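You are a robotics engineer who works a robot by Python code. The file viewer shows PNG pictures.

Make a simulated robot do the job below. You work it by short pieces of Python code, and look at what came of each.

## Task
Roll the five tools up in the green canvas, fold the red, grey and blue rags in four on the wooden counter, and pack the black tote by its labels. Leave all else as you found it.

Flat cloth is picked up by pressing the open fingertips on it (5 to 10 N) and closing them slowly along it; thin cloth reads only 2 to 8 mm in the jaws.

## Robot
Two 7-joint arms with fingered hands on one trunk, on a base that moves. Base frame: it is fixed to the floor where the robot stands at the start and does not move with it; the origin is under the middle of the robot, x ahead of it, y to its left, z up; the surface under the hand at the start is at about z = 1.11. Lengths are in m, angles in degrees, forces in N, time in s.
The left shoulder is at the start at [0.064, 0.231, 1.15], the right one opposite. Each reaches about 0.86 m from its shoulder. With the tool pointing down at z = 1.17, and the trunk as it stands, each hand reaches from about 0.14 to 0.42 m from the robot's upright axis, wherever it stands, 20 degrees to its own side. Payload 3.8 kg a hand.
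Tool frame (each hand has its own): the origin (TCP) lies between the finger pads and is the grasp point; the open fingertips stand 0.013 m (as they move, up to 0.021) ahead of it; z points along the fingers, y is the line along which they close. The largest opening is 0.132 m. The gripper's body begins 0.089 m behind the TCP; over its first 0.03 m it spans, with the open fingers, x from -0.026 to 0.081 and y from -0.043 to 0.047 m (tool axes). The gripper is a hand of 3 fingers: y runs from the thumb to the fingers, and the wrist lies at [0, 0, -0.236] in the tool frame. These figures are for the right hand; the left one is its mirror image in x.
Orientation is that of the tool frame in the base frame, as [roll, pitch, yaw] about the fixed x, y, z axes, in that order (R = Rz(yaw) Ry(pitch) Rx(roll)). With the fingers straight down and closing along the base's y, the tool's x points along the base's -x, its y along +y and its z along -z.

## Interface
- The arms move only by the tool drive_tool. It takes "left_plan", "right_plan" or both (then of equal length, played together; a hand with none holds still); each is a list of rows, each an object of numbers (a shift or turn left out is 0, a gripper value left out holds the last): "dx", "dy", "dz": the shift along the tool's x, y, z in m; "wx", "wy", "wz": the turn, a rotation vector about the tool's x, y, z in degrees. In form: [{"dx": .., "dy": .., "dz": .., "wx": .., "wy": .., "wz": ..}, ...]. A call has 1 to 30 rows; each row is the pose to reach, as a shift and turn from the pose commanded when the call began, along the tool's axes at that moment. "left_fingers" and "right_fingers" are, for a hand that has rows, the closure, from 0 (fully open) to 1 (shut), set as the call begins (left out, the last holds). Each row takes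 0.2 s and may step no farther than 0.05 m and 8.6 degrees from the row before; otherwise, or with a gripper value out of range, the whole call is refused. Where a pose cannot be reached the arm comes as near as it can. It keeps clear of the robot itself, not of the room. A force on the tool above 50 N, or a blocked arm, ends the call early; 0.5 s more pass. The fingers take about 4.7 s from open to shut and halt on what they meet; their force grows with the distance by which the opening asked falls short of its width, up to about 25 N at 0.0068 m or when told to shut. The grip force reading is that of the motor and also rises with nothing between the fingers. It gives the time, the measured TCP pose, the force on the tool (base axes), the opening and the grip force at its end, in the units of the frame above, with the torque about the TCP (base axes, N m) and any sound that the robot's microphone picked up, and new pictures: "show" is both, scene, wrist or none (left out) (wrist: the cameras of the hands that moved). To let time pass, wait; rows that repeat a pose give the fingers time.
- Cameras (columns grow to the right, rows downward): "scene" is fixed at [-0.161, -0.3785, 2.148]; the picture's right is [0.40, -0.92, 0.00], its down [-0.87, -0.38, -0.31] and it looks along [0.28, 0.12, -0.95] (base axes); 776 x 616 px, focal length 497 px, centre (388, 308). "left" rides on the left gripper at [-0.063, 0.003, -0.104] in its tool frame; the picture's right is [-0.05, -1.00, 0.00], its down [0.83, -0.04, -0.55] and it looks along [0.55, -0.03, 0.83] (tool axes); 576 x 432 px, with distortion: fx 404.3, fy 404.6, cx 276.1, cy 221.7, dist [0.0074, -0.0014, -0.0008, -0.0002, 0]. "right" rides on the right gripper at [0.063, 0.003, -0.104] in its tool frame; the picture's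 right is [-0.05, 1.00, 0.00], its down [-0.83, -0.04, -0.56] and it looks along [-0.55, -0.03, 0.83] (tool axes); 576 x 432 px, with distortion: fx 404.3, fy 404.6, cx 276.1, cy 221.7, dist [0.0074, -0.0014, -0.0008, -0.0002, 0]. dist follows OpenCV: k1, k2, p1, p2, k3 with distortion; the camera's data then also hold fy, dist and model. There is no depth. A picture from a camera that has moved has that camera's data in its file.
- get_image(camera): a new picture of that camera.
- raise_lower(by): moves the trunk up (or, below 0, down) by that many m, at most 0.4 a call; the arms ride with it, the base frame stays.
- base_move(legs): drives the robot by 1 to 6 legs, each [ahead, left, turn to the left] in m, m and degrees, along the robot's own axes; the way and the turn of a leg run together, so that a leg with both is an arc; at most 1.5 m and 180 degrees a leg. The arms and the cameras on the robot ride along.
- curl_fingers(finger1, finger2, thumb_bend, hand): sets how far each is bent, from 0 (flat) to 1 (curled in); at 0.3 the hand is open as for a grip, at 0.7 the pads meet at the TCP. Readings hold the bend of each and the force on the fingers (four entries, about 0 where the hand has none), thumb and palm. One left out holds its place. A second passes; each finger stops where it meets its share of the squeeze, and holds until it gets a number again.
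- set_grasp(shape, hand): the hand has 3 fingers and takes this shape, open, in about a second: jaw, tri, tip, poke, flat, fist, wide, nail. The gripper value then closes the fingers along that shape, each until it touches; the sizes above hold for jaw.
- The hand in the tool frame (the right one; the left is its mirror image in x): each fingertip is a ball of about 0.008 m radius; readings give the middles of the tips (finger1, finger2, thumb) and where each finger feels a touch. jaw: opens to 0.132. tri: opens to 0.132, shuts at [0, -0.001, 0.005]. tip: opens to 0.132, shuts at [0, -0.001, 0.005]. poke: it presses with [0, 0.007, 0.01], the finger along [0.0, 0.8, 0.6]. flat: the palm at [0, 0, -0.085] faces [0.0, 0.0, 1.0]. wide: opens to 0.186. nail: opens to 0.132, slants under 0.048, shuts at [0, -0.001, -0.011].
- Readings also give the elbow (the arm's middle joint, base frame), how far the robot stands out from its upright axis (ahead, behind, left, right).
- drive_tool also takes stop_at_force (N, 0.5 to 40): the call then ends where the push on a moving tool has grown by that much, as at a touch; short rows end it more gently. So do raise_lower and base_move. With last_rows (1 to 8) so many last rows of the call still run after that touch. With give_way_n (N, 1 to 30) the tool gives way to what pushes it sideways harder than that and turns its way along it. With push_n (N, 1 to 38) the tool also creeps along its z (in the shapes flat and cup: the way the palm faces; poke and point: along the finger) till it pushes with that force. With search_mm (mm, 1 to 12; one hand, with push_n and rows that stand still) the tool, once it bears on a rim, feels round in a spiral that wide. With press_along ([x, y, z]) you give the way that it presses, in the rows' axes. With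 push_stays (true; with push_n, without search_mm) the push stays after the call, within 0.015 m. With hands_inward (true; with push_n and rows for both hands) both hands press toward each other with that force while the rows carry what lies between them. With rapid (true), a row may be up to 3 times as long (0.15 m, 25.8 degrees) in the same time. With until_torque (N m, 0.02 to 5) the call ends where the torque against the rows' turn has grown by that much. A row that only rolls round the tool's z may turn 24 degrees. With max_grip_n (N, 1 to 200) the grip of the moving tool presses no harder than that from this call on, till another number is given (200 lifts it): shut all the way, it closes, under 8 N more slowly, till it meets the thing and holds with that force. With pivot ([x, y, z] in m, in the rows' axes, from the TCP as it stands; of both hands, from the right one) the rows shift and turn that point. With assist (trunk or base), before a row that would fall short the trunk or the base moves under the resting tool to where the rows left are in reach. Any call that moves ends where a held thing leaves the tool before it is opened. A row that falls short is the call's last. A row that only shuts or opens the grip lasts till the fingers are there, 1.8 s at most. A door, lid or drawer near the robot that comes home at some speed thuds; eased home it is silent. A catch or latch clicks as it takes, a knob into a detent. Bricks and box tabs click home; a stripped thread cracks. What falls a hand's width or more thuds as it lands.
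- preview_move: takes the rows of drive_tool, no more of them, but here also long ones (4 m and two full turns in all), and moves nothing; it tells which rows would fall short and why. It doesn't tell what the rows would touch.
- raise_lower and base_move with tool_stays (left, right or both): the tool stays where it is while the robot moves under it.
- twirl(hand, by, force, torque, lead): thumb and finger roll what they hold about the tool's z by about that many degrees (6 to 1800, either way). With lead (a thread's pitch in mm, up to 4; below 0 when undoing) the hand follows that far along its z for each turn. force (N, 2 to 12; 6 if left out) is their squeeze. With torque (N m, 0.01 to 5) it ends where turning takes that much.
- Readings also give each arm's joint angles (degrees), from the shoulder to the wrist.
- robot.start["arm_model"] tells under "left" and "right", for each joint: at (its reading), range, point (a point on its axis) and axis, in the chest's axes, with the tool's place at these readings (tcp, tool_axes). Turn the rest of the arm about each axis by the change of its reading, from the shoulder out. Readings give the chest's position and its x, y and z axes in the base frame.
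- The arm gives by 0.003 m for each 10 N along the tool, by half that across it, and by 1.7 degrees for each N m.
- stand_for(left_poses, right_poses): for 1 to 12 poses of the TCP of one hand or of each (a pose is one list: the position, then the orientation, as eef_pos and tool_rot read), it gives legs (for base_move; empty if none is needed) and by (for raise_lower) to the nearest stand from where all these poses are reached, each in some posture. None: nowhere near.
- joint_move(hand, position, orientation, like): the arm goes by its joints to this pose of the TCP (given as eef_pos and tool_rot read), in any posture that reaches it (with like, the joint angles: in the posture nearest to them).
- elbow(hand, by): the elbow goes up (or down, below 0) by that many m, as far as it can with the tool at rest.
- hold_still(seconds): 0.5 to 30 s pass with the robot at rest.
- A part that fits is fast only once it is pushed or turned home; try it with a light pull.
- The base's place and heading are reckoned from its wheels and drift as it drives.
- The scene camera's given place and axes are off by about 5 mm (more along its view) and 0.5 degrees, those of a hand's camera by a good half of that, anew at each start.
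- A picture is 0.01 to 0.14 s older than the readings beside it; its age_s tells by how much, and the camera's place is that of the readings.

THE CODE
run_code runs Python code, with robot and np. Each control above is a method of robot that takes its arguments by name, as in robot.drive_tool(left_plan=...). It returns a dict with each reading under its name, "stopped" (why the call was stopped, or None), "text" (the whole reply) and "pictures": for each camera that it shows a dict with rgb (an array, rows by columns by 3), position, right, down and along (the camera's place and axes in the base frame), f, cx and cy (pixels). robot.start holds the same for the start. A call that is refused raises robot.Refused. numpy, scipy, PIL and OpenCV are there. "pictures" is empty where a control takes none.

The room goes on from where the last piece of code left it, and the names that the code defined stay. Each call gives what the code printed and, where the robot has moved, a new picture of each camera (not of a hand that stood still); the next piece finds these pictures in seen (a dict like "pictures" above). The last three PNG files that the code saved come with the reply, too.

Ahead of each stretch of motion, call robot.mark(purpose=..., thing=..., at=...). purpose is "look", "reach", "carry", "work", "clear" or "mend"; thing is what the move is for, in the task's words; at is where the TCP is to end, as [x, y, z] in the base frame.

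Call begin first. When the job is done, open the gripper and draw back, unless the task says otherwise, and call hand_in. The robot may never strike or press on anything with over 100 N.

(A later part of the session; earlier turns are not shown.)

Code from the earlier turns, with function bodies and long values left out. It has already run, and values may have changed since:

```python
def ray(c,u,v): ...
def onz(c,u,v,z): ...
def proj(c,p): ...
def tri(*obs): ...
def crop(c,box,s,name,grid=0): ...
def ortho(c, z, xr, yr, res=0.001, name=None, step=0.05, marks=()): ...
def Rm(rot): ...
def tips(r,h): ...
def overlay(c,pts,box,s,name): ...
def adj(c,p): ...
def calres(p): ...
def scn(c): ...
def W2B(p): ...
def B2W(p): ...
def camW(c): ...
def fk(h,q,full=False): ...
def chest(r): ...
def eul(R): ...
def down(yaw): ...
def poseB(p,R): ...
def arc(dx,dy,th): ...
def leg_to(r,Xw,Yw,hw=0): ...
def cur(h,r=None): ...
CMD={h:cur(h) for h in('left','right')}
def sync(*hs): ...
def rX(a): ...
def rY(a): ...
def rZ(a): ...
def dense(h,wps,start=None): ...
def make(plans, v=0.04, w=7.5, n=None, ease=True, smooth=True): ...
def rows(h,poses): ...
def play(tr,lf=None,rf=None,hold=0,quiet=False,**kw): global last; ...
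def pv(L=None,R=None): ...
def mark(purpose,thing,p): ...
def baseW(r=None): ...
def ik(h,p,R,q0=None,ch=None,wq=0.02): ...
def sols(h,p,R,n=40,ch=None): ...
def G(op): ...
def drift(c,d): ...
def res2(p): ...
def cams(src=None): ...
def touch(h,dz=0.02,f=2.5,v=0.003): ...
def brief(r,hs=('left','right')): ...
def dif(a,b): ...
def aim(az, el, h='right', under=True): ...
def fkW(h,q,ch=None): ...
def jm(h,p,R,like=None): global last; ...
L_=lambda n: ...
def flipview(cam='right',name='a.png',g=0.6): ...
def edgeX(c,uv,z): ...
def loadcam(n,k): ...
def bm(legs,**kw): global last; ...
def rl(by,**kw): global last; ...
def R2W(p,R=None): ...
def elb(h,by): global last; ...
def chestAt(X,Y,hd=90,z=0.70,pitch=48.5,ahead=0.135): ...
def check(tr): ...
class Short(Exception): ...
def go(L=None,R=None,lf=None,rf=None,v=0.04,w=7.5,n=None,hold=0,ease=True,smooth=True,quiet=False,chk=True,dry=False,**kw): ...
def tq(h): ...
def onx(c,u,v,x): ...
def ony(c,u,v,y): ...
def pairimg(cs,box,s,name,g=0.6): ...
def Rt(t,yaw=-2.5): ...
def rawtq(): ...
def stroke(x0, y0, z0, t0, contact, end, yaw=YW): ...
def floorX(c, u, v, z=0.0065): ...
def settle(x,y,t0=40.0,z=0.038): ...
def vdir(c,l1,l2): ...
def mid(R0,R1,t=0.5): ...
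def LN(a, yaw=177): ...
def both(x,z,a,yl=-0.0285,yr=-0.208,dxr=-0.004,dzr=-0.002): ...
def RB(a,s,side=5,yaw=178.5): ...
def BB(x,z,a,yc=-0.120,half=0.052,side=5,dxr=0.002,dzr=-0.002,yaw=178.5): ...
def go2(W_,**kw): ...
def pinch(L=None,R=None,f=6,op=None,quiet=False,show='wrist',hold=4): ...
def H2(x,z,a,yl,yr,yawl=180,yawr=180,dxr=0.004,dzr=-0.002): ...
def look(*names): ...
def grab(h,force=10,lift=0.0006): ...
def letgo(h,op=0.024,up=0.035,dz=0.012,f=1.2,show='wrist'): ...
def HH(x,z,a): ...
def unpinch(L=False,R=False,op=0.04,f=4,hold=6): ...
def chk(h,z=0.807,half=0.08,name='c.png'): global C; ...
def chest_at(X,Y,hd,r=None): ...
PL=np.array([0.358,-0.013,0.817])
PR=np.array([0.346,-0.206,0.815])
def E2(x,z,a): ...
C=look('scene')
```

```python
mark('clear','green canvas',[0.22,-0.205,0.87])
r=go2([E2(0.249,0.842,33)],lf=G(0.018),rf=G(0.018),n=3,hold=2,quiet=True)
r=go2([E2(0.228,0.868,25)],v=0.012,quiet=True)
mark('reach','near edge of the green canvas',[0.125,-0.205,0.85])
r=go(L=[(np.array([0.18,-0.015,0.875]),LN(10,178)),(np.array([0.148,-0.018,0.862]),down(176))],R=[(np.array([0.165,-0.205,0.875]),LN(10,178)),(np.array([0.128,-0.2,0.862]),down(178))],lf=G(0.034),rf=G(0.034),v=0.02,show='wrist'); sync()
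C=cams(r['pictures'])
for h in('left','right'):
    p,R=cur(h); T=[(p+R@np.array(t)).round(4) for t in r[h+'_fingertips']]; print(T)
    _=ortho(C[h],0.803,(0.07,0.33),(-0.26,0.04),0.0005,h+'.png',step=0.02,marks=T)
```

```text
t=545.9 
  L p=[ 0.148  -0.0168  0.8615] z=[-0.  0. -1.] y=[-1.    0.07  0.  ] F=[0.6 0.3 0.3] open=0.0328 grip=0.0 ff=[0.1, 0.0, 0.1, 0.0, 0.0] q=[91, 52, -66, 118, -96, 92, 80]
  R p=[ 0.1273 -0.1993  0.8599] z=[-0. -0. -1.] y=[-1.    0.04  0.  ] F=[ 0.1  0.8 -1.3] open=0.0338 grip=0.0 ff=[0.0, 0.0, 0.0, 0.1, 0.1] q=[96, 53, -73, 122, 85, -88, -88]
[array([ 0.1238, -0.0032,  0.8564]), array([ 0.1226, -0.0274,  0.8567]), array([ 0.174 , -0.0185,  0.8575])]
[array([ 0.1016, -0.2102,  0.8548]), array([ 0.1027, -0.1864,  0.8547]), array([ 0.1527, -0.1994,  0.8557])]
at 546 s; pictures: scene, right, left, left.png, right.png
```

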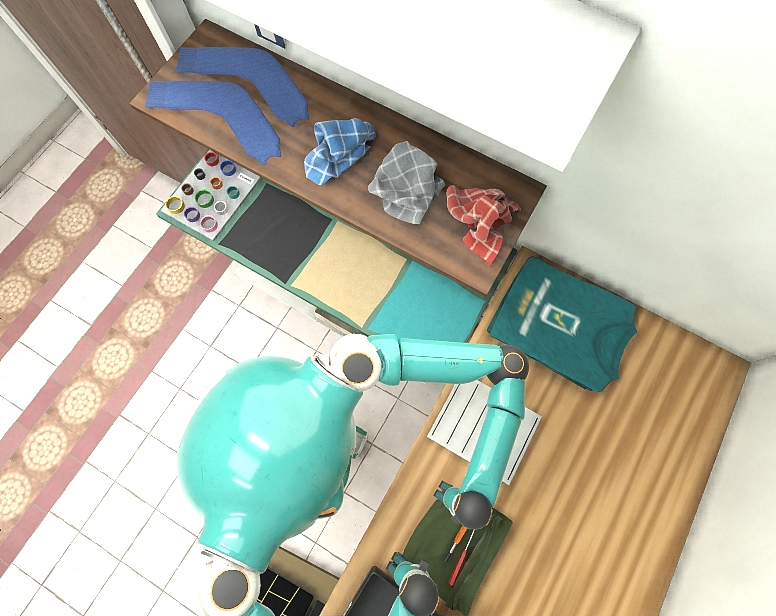

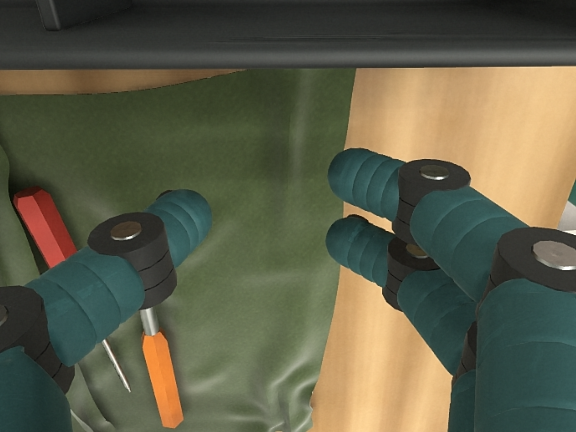

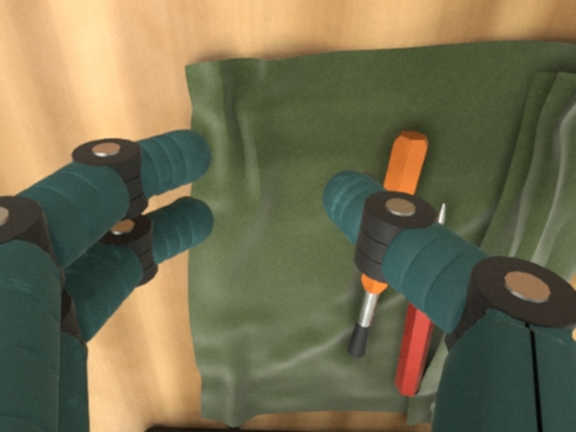

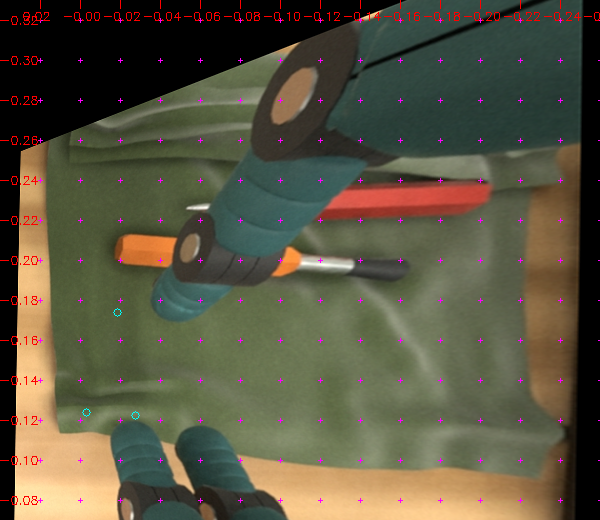

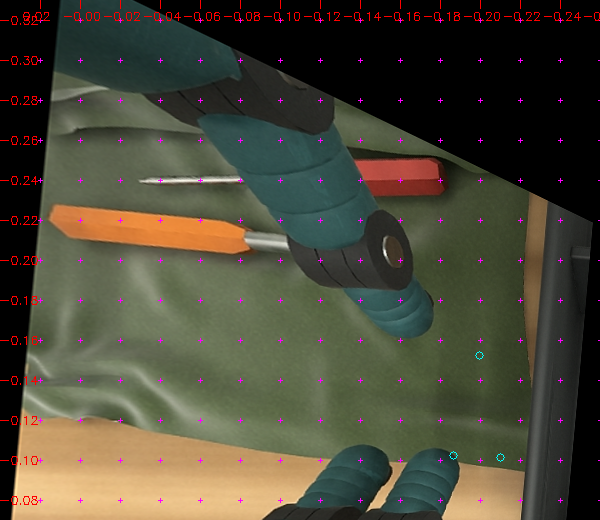

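```python
mark('work','near edge of the green canvas',[0.128,-0.204,0.813])
PL=np.array([0.1445,-0.012,0.817]); PR=np.array([0.128,-0.204,0.815])
r=go(L=[(PL+[0,0,0.012],down(176)),(PL,down(176))],R=[(PR+[0,0,0.012],down(176)),(PR,down(176))],v=0.02,quiet=True)
r=pinch(True,True,f=7,hold=5)
```

```text
pressed {'left': np.float64(0.8133), 'right': np.float64(0.8115)} {'left': 8.2, 'right': 9.1}
t=551.9 
  L p=[ 0.1442 -0.0132  0.8132] z=[ 0. -0. -1.] y=[-1.    0.07 -0.  ] F=[ 0.2 -1.5  6.6] open=0.0000 grip=25.2 ff=[0.0, 0.0, 0.1, 0.1, 0.0] q=[86, 52, -69, 117, -103, 88, 79]
  R p=[ 0.1287 -0.2039  0.8117] z=[ 0. -0. -1.] y=[-1.    0.07 -0.  ] F=[1.2 1.7 6.7] open=0.0000 grip=24.8 ff=[0.0, 0.0, 0.1, 0.1, 0.1] q=[91, 52, -76, 120, 78, -84, -87]
at 552 s; pictures: scene, right, left
```

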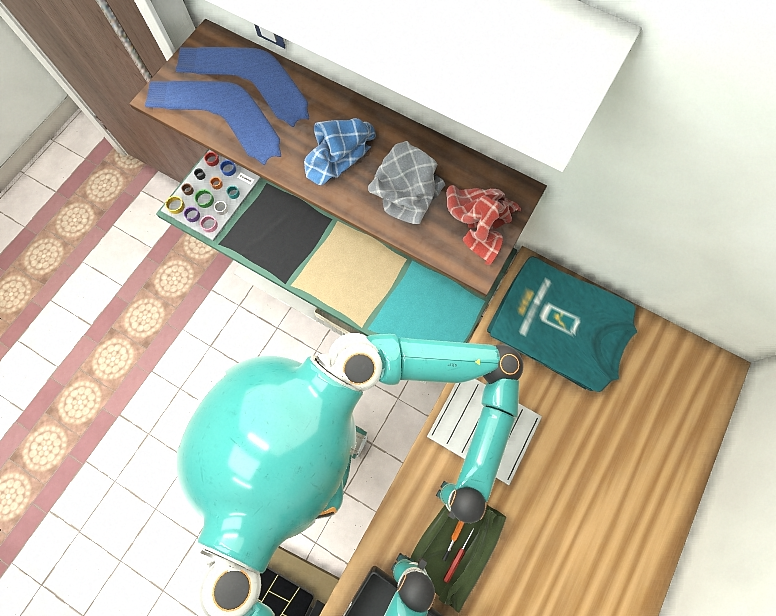

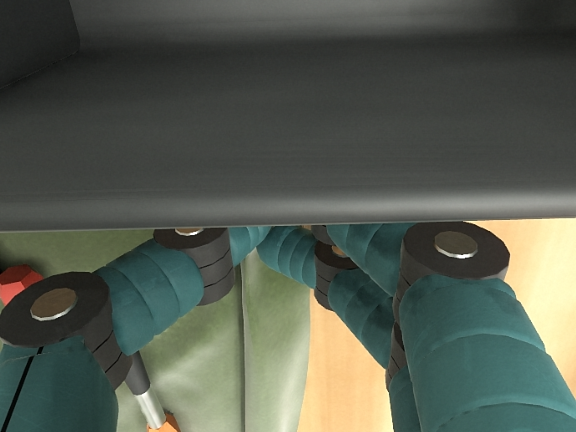

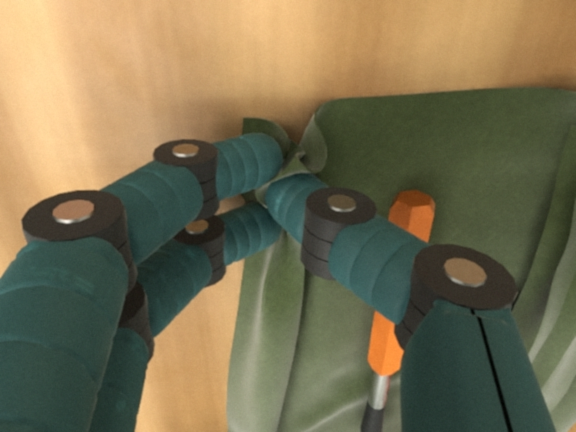

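```python
def E3(x,z,a,dxr): return H2(x,z,a,-0.013,-0.204,178,178,dxr=dxr)
mark('work','green canvas, long end over the tools',[0.298,-0.204,0.835])
r=go2([E3(0.148,0.828,0,-0.015),E3(0.175,0.857,-5,-0.008),E3(0.215,0.876,-12,0.0)],v=0.007,show='wrist')
C=look('scene'); _=ortho(C['scene'],0.81,(0.06,0.36),(-0.26,0.04),0.0005,'a.png',step=0.02)
```

```text
t=555.9 
  L p=[ 0.2151 -0.012   0.875 ] z=[-0.21  0.01 -0.98] y=[-0.98  0.04  0.21] F=[ 0.5 -0.6  0.1] open=0.0000 grip=24.9 ff=[0.0, 0.1, 0.0, 0.0, 0.0] q=[94, 46, -65, 90, -86, 98, 62]
  R p=[ 0.2151 -0.2044  0.8714] z=[-0.21  0.01 -0.98] y=[-0.98  0.03  0.21] F=[ 0.6  1.2 -1.3] open=0.0000 grip=24.8 ff=[0.0, 0.0, 0.0, 0.0, 0.0] q=[97, 47, -70, 91, 97, -94, -113]
at 556 s; pictures: scene, right, left, a.png
```

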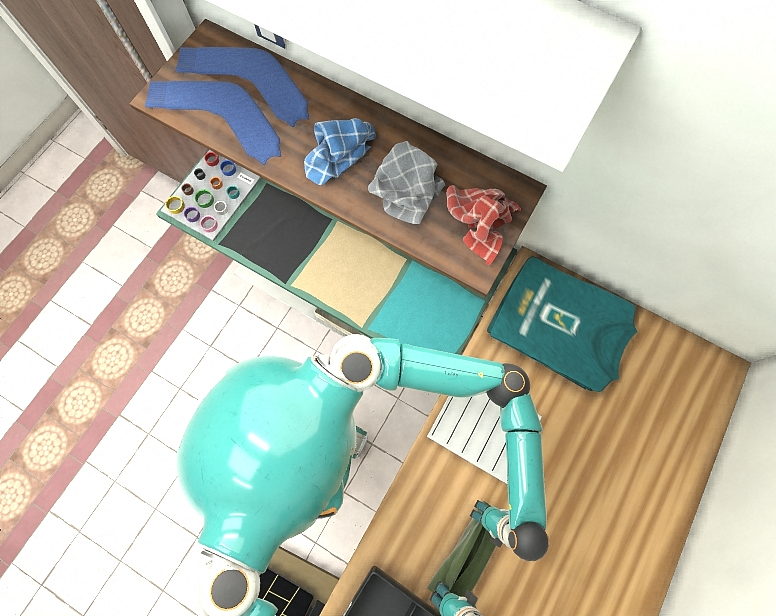

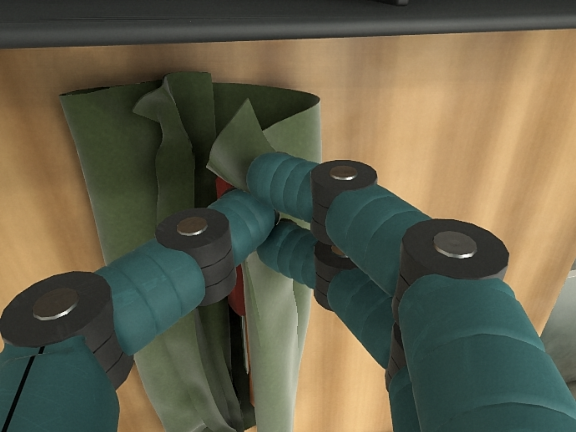

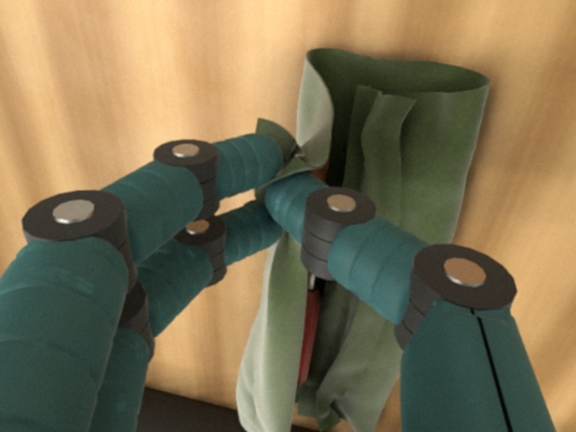

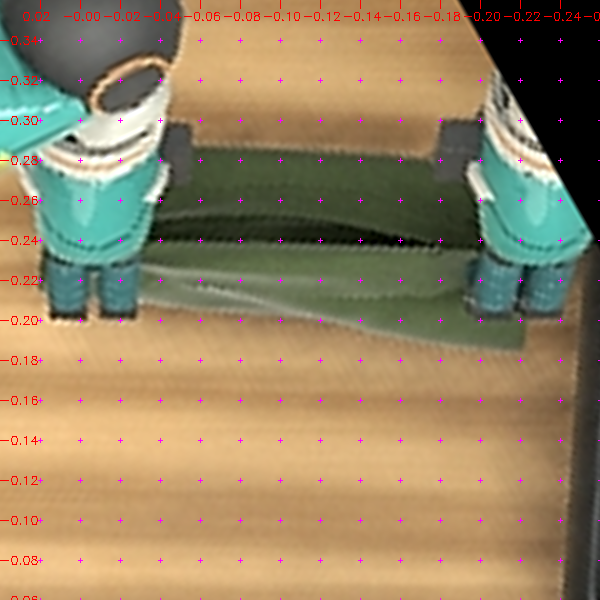

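```python
r=go2([E3(0.25,0.868,-14,0.01),E3(0.278,0.846,-12,0.018),E3(0.288,0.836,-10,0.021)],v=0.006,show='wrist')
C=look('scene'); _=ortho(C['scene'],0.812,(0.16,0.40),(-0.26,0.04),0.0005,'a.png',step=0.02)
```

```text
t=560.2 
  L p=[ 0.2878 -0.0128  0.834 ] z=[-0.18  0.   -0.98] y=[-0.98  0.04  0.18] F=[ 0.5 -0.3  0.4] open=0.0000 grip=24.8 ff=[0.0, 0.0, 0.1, 0.0, 0.0] q=[95, 37, -68, 68, -91, 95, 48]
  R p=[ 0.3082 -0.2047  0.8319] z=[-0.18  0.01 -0.98] y=[-0.98  0.03  0.18] F=[-0.1  1.1 -1.3] open=0.0000 grip=25.4 ff=[0.1, 0.0, 0.0, 0.1, 0.0] q=[98, 36, -73, 62, 93, -92, -131]
at 560 s; pictures: scene, right, left, a.png
```

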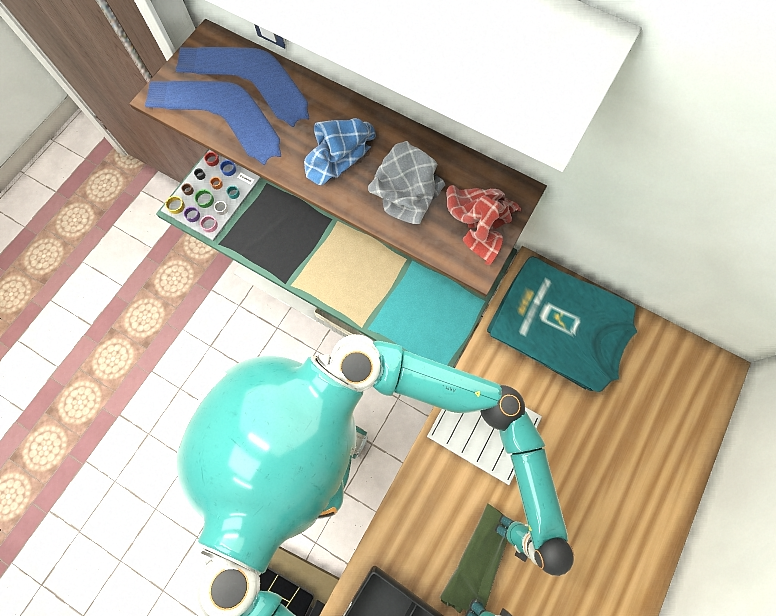

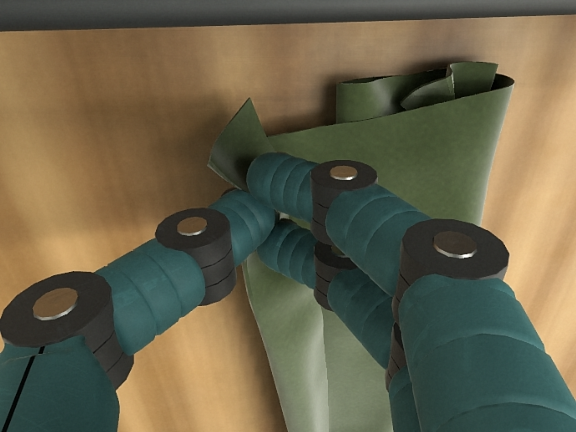

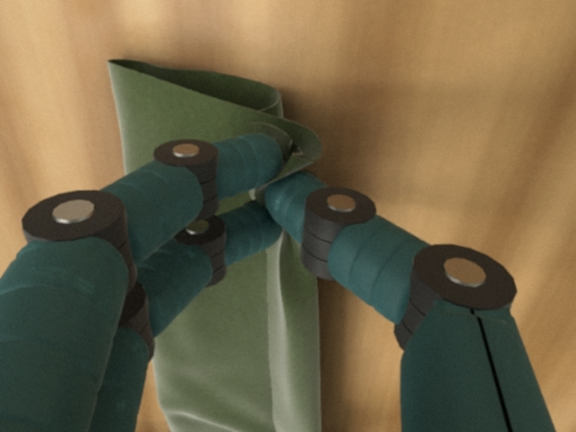

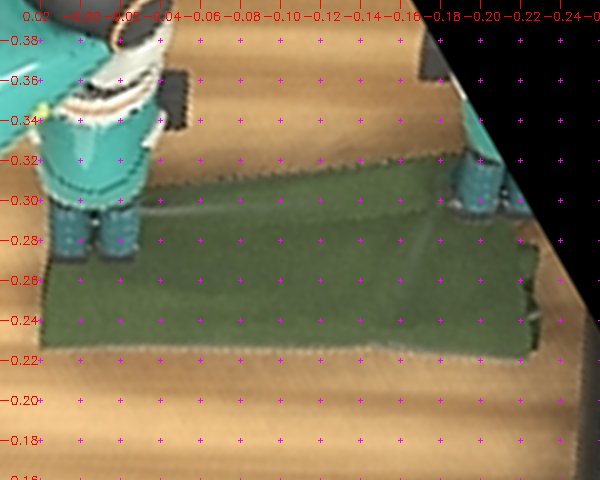

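```python
mark('work','end of the green canvas: stroke it flat',[0.375,-0.204,0.817])
r=go2([E3(0.29,0.835,-8,0.021)],lf=G(0.02),rf=G(0.02),n=3,hold=2,quiet=True)
r=go2([E3(0.312,0.829,-4,0.016),E3(0.332,0.8205,0,0.014),E3(0.352,0.8195,2,0.014),E3(0.368,0.821,3,0.012)],v=0.007,quiet=True); brief(r)
mark('reach','ends of the canvas roll',[0.27,-0.19,0.875])
r=go(L=[(np.array([0.36,-0.014,0.85]),LN(3,178)),(np.array([0.27,-0.02,0.88]),down(178))],R=[(np.array([0.37,-0.204,0.85]),LN(3,178)),(np.array([0.27,-0.2,0.88]),down(178))],v=0.022,lf=G(0.07),rf=G(0.07),show='wrist'); sync()
C=cams(r['pictures'])
for h in('left','right'):
    _=ortho(C[h],0.81,(0.18,0.40),(-0.26,0.04),0.0005,h+'.png',step=0.02)
```

```text
t=564.2 
  L p=[ 0.3675 -0.0128  0.8193] z=[ 0.05  0.   -1.  ] y=[-1.    0.04 -0.05] F=[ 0.5 -0.1  0.2] open=0.0200 grip=0.1 ff=[0.1, 0.1, 0.0, 0.0, 0.0] q=[97, 33, -70, 57, -100, 84, 42]
  R p=[ 0.379  -0.2045  0.8168] z=[ 0.05 -0.   -1.  ] y=[-1.    0.03 -0.05] F=[ 0.2  0.2 -1.6] open=0.0205 grip=0.1 ff=[0.2, 0.1, 0.1, 0.0, 0.2] q=[99, 32, -74, 52, 84, -82, -136]
t=566.3 
  L p=[ 0.2697 -0.0188  0.8781] z=[-0. -0. -1.] y=[-1.    0.03  0.  ] F=[ 0.6 -0.   0.2] open=0.0695 grip=0.0 ff=[0.0, 0.0, 0.0, 0.0, 0.0] q=[97, 45, -66, 88, -95, 92, 61]
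  R p=[ 0.2695 -0.2009  0.8773] z=[ 0. -0. -1.] y=[-1.    0.04 -0.  ] F=[ 0.4  0.2 -1.4] open=0.0693 grip=0.0 ff=[0.0, 0.0, 0.1, 0.1, 0.1] q=[101, 47, -73, 89, 89, -88, -113]
at 566 s; pictures: scene, right, left, left.png, right.png
```

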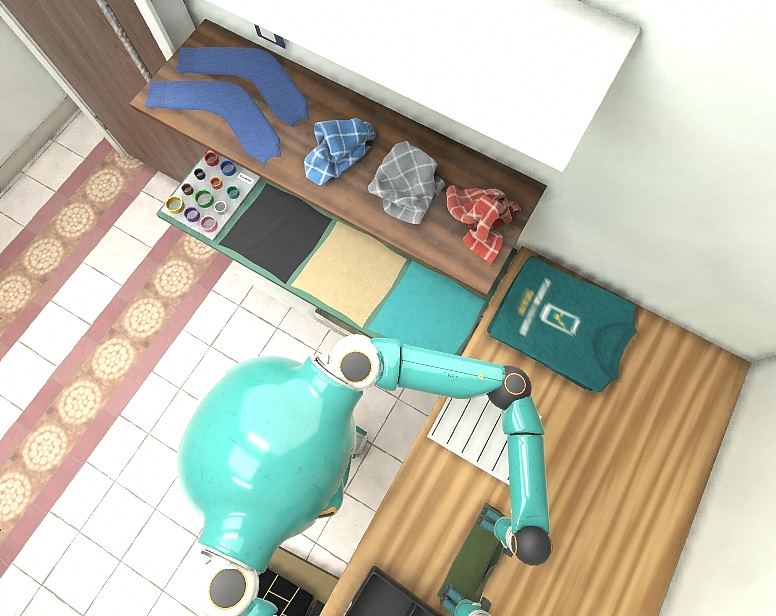

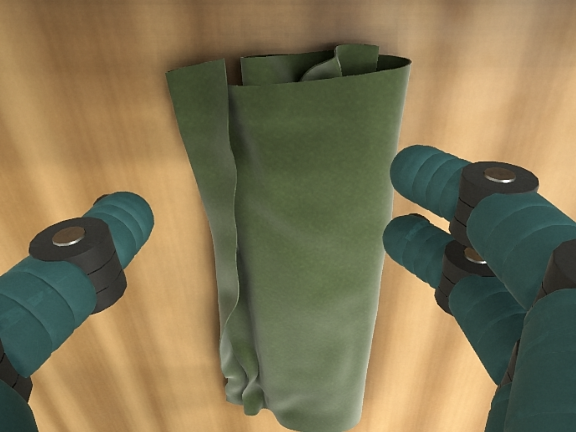

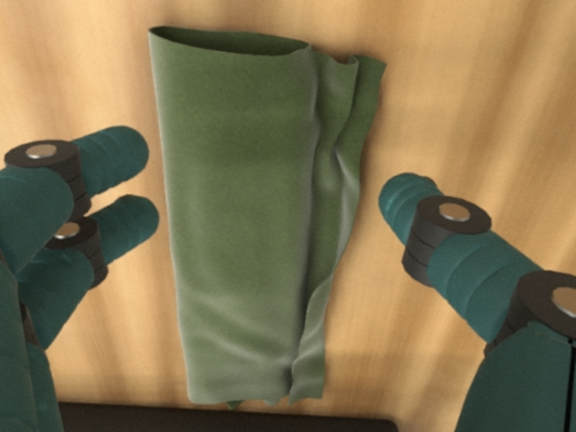

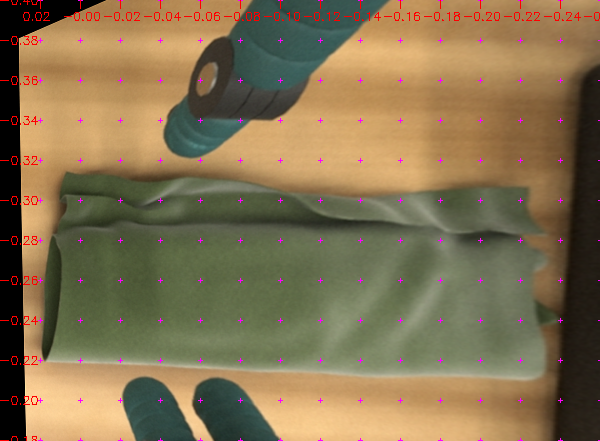

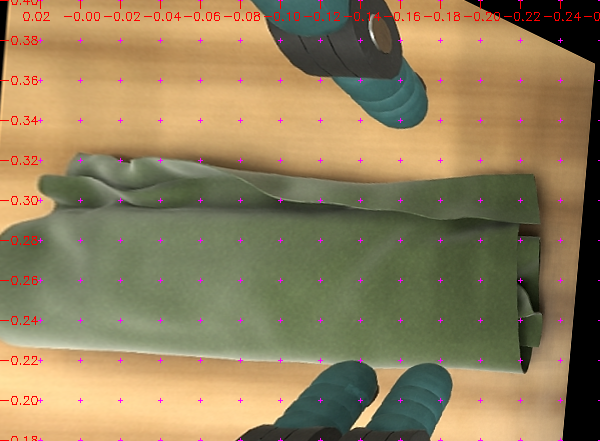

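```python
crop(C['right'],(150,20,430,200),3.5,'a.png',grid=20)
crop(C['right'],(200,300,400,432),4.5,'b.png',grid=20)
crop(C['left'],(130,10,400,432),2.2,'c.png',grid=20)
print(C['left']['position'],C['right']['position'])
```

```text
[0.269  0.0446 0.9823] [ 0.2632 -0.263   0.9817]
at 566 s; pictures: a.png, b.png, c.png
```

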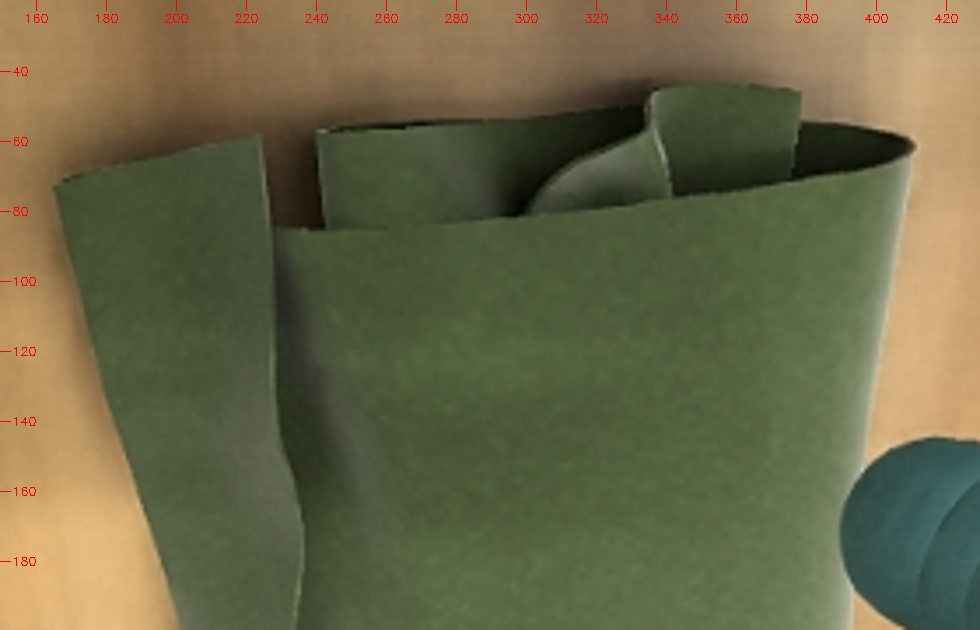

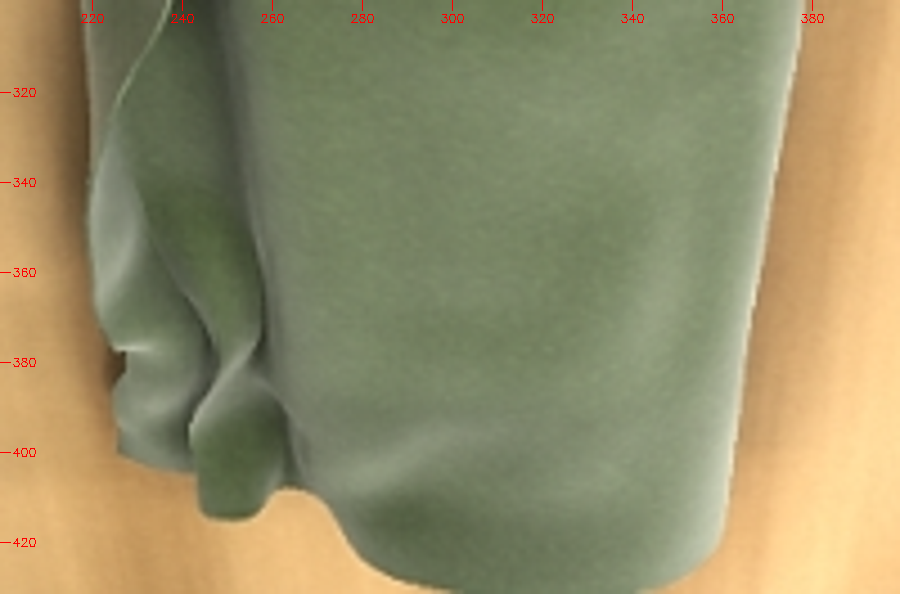

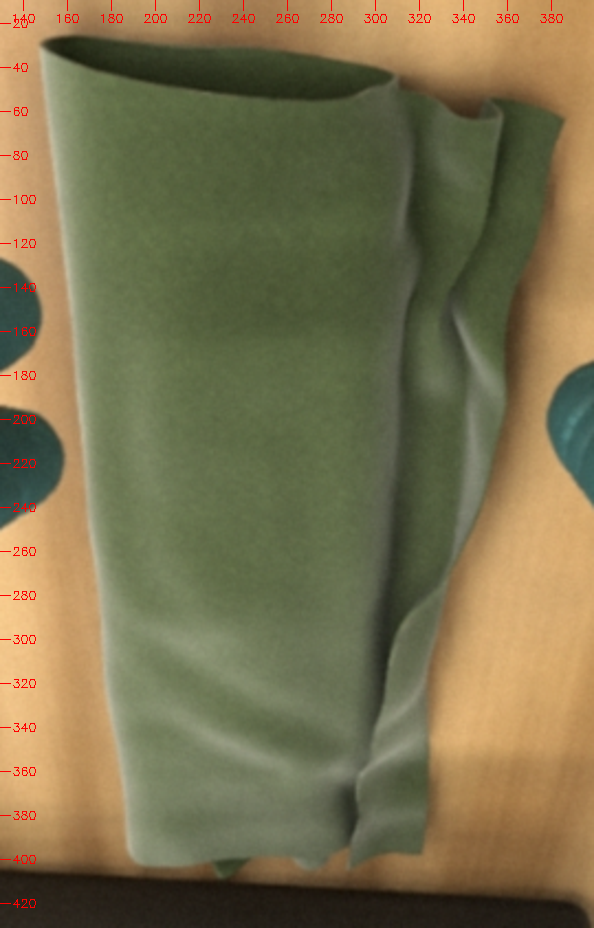

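```python
mark('work','end of the green canvas: stroke it tight',[0.30,-0.18,0.829])
Rs=LN(-20,178)
r=go(L=[(np.array([0.263,-0.055,0.852]),Rs),(np.array([0.262,-0.06,0.833]),Rs)],R=[(np.array([0.259,-0.185,0.85]),Rs),(np.array([0.258,-0.182,0.831]),Rs)],v=0.014,quiet=True)
pa=[float(x) for x in Rs.T@np.array([0,0,-1.0])]
r=go(L=[None],R=[None],n=1,hold=3,push_n=2.5,press_along=pa,show='wrist')
for h in('left','right'):
    p,R=cur(h); print([(p+R@np.array(t)).round(4) for t in r[h+'_fingertips']])
```

```text
t=569.1 
  L p=[ 0.2618 -0.0603  0.8297] z=[-0.34  0.02 -0.94] y=[-0.94  0.04  0.34] F=[ 0.7 -0.   0.4] open=0.0695 grip=0.2 ff=[0.0, 0.1, 0.0, 0.1, 0.0] q=[97, 27, -69, 56, -85, 100, 47]
  R p=[ 0.2579 -0.1817  0.8262] z=[-0.35  0.02 -0.94] y=[-0.94  0.04  0.35] F=[0.5 0.5 0.6] open=0.0690 grip=0.1 ff=[0.1, 0.0, 0.1, 0.0, 0.1] q=[97, 33, -73, 62, 99, -96, -128]
[array([ 0.2193, -0.0464,  0.8393]), array([ 0.219 , -0.0705,  0.8404]), array([ 0.3006, -0.0614,  0.811 ])]
[array([ 0.2149, -0.1929,  0.8362]), array([ 0.216 , -0.1682,  0.836 ]), array([ 0.2974, -0.1833,  0.8071])]
at 569 s; pictures: scene, right, left
```

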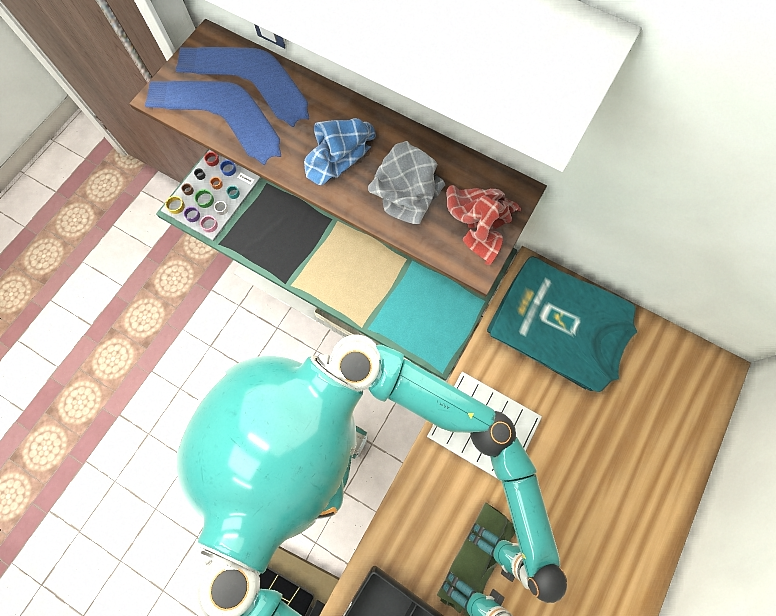

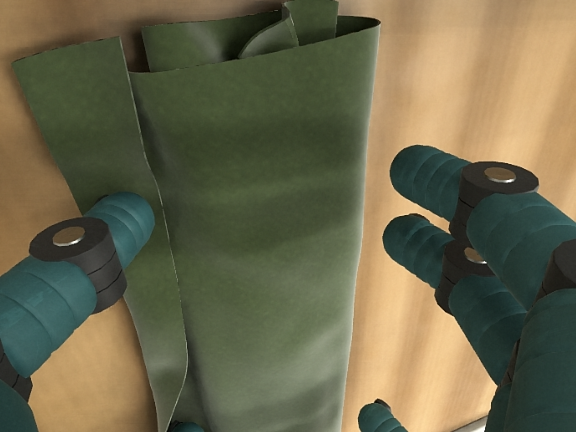

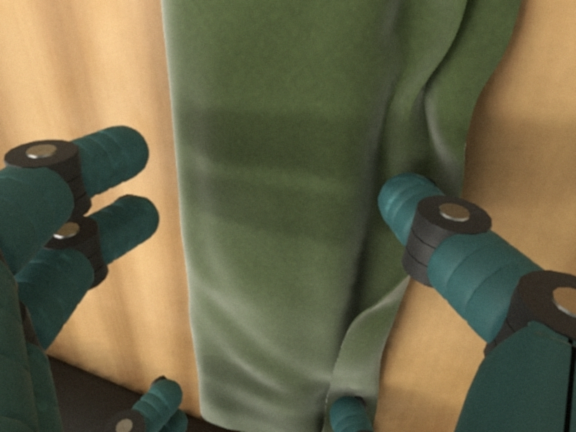

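```python
pl,Rl=cur('left'); pr,Rr=cur('right')
r=go(L=[pl+[0,0,-0.0018]],n=1,hold=1,quiet=True)
pl=CMD['left'][0]; pr=CMD['right'][0]
r=go(L=[pl+[0.028,0,0]],R=[pr+[0.03,0,0]],v=0.004,push_n=2,press_along=pa,show='wrist',chk=False)
C=look('scene'); _=ortho(C['scene'],0.812,(0.16,0.40),(-0.26,0.04),0.0005,'a.png',step=0.02)
```

```text
t=572.2 
  L p=[ 0.29   -0.0604  0.8277] z=[-0.34  0.02 -0.94] y=[-0.94  0.04  0.34] F=[0.5 0.4 1.2] open=0.0705 grip=0.0 ff=[0.0, 0.1, 0.0, 0.0, 0.0] q=[100, 22, -70, 41, -86, 101, 38]
  R p=[ 0.288  -0.1814  0.8261] z=[-0.35  0.01 -0.94] y=[-0.94  0.03  0.35] F=[-0.4  0.7  2. ] open=0.0705 grip=0.0 ff=[0.0, 0.0, 0.1, 0.1, 0.1] q=[99, 28, -73, 48, 98, -98, -136]
at 573 s; pictures: scene, right, left, a.png
```

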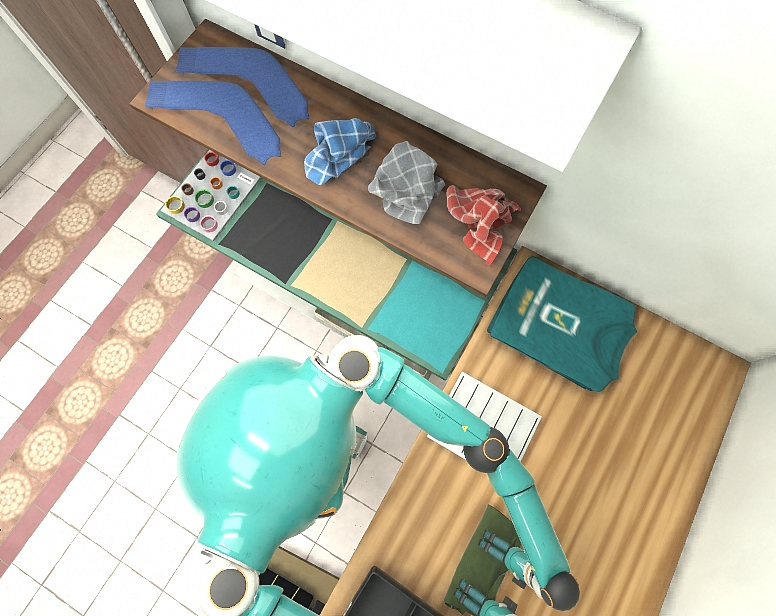

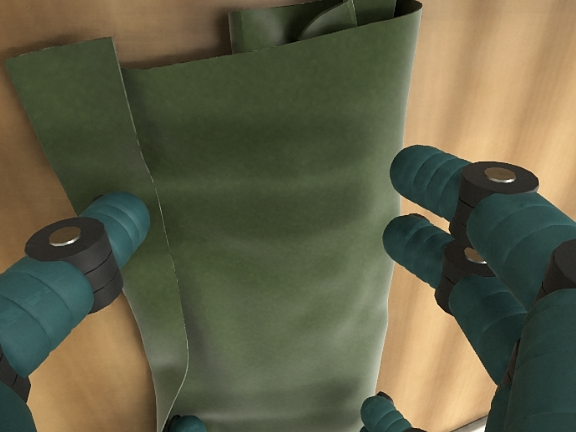

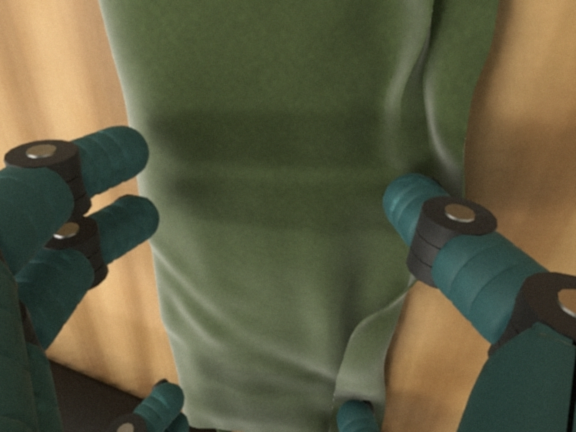

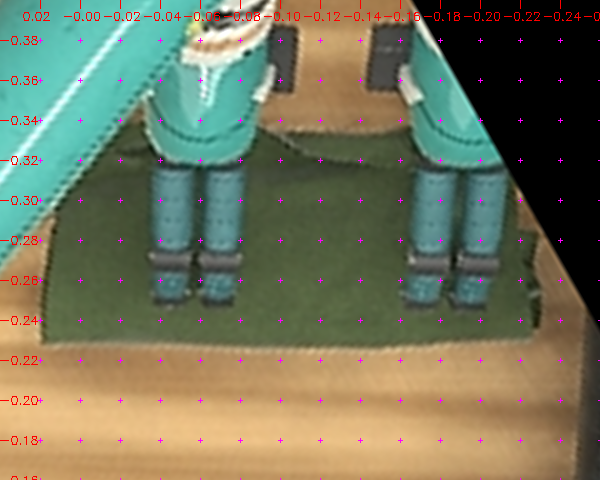

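```python
pl=CMD['left'][0]; pr=CMD['right'][0]
Rs2=LN(-17,178)
r=go(L=[(pl+[0.02,0,-0.002],Rs2)],R=[(pr+[0.022,0,-0.002],Rs2)],v=0.004,push_n=2,press_along=pa,show='wrist',chk=False)
C=look('scene'); _=ortho(C['scene'],0.812,(0.16,0.40),(-0.26,0.04),0.0005,'a.png',step=0.02)
C=cams(r['pictures']); _=ortho(C['right'],0.805,(0.2,0.40),(-0.26,-0.04),0.0004,'b.png',step=0.02)
```

```text
t=574.8 
  L p=[ 0.3105 -0.0607  0.8253] z=[-0.29  0.01 -0.96] y=[-0.96  0.04  0.29] F=[0.2 0.3 2.2] open=0.0693 grip=0.1 ff=[0.0, 0.0, 0.0, 0.0, 0.0] q=[102, 19, -71, 35, -88, 98, 34]
  R p=[ 0.3095 -0.1815  0.8243] z=[-0.29  0.01 -0.96] y=[-0.96  0.03  0.29] F=[-0.6  0.7  2.4] open=0.0705 grip=0.0 ff=[0.0, 0.0, 0.1, 0.0, 0.0] q=[100, 25, -73, 43, 96, -96, -139]
at 575 s; pictures: scene, right, left, a.png, b.png
```

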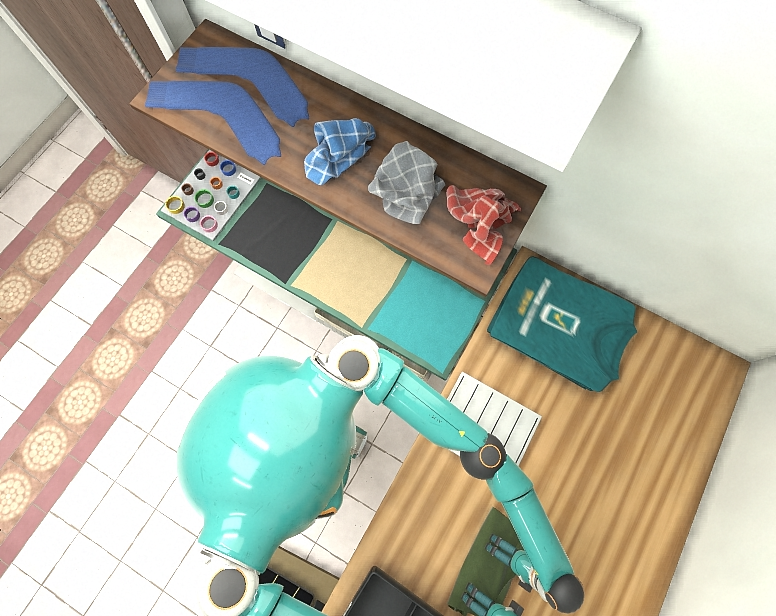

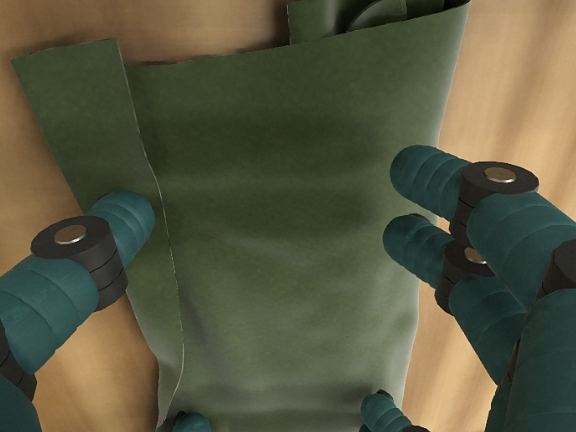

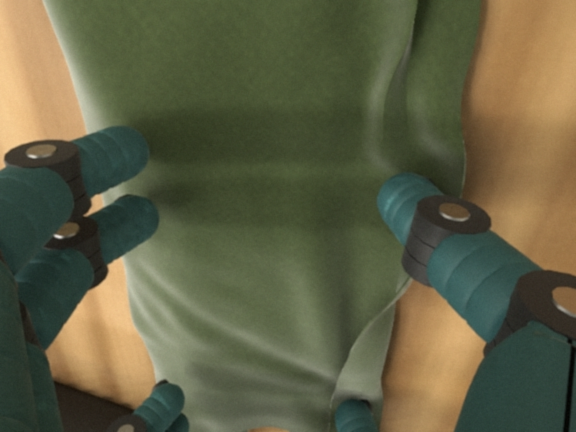

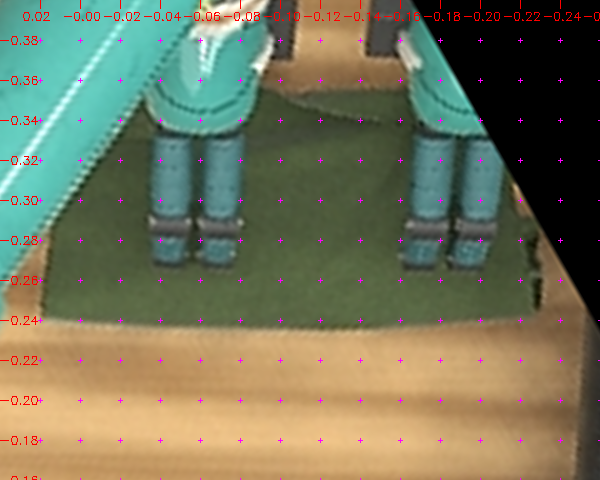

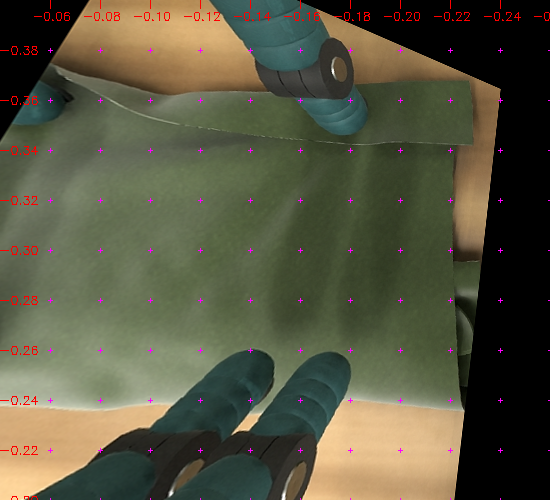

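```python
Rv=RB(-1,-1,2,178)
pr=CMD['right'][0]
r=go(R=[(pr+[0.002,0,0.012],Rs2),(np.array([0.3385,-0.175,0.832]),Rv)],rf=G(0.007),n=11,quiet=True)
r=go(R=[np.array([0.339,-0.174,0.8155])],v=0.008,quiet=True)
r=go(R=[None],n=1,hold=3,push_n=5,show='wrist')
p=CMD['right'][0]
r=go(R=[p+[0.022,0,0]],rf=G(0.052),n=9,ease=False,hold=2,push_n=5,show='wrist',chk=False)
```

```text
t=580.2 
  R p=[ 0.3402 -0.1738  0.8109] z=[-0.02  0.04 -1.  ] y=[-1.    0.03  0.02] F=[1.  0.1 6.1] open=0.0073 grip=0.0 ff=[0.1, 0.1, 0.1, 0.0, 0.1] q=[98, 32, -73, 60, 86, -83, -130]
t=582.9 
  R p=[ 0.361  -0.173   0.8115] z=[-0.01  0.03 -1.  ] y=[-1.    0.03  0.02] F=[-1.8  1.1  4.4] open=0.0542 grip=0.1 ff=[0.1, 0.0, 0.1, 0.0, 5.6] q=[99, 28, -72, 50, 86, -83, -135]
at 583 s; pictures: scene, right
```

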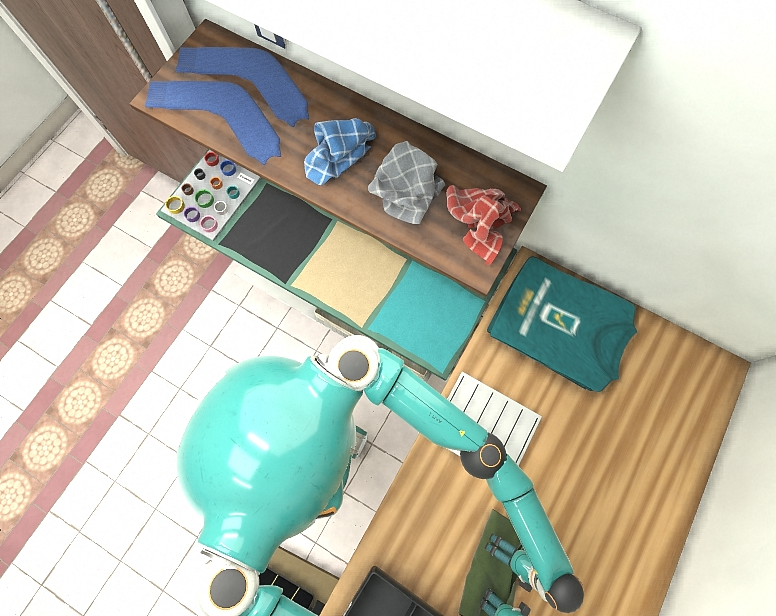

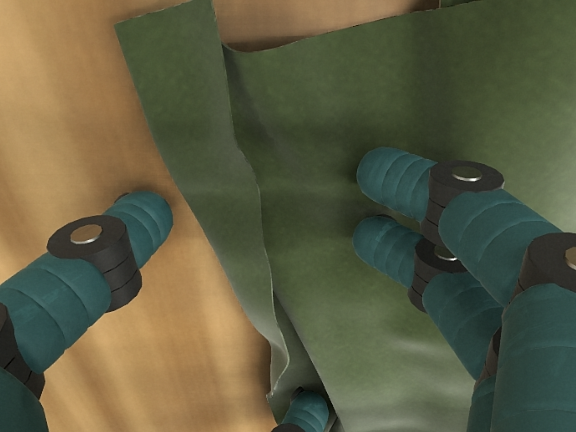

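```python
mark('reach','bundle in the green canvas',[0.275,-0.18,0.85])
pl=CMD['left'][0]; pr=CMD['right'][0]
r=go(L=[(pl+[-0.003,0,0.025],Rs2),(np.array([0.27,-0.058,0.858]),down(178))],R=[(pr+[0,0,0.03],Rv),(np.array([0.28,-0.182,0.858]),down(178))],lf=G(0.075),rf=G(0.075),v=0.02,show='wrist'); sync()
C=cams(r['pictures'])
for h in('left','right'):
    p,R=cur(h); T=[(p+R@np.array(t)).round(4) for t in r[h+'_fingertips']]; print(T)
    _=ortho(C[h],0.812,(0.2,0.41),(-0.26,0.04),0.0005,h+'.png',step=0.02,marks=T)
```

```text
t=585.0 
  L p=[ 0.2696 -0.0572  0.857 ] z=[-0. -0. -1.] y=[-1.    0.04  0.  ] F=[ 0.5 -0.1  0.2] open=0.0752 grip=0.1 ff=[0.0, 0.0, 0.0, 0.1, 0.1] q=[98, 40, -70, 85, -96, 90, 63]
  R p=[ 0.2805 -0.1832  0.8551] z=[-0.01  0.   -1.  ] y=[-1.    0.04  0.01] F=[ 0.4  0.7 -1.2] open=0.0752 grip=0.0 ff=[0.0, 0.1, 0.1, 0.0, 0.0] q=[99, 42, -72, 84, 86, -88, -115]
[array([ 0.2247, -0.0436,  0.8514]), array([ 0.2241, -0.0671,  0.8518]), array([ 0.3168, -0.0587,  0.853 ])]
[array([ 0.235 , -0.1929,  0.8506]), array([ 0.2359, -0.1692,  0.8508]), array([ 0.327 , -0.1844,  0.851 ])]
at 585 s; pictures: scene, right, left, left.png, right.png
```

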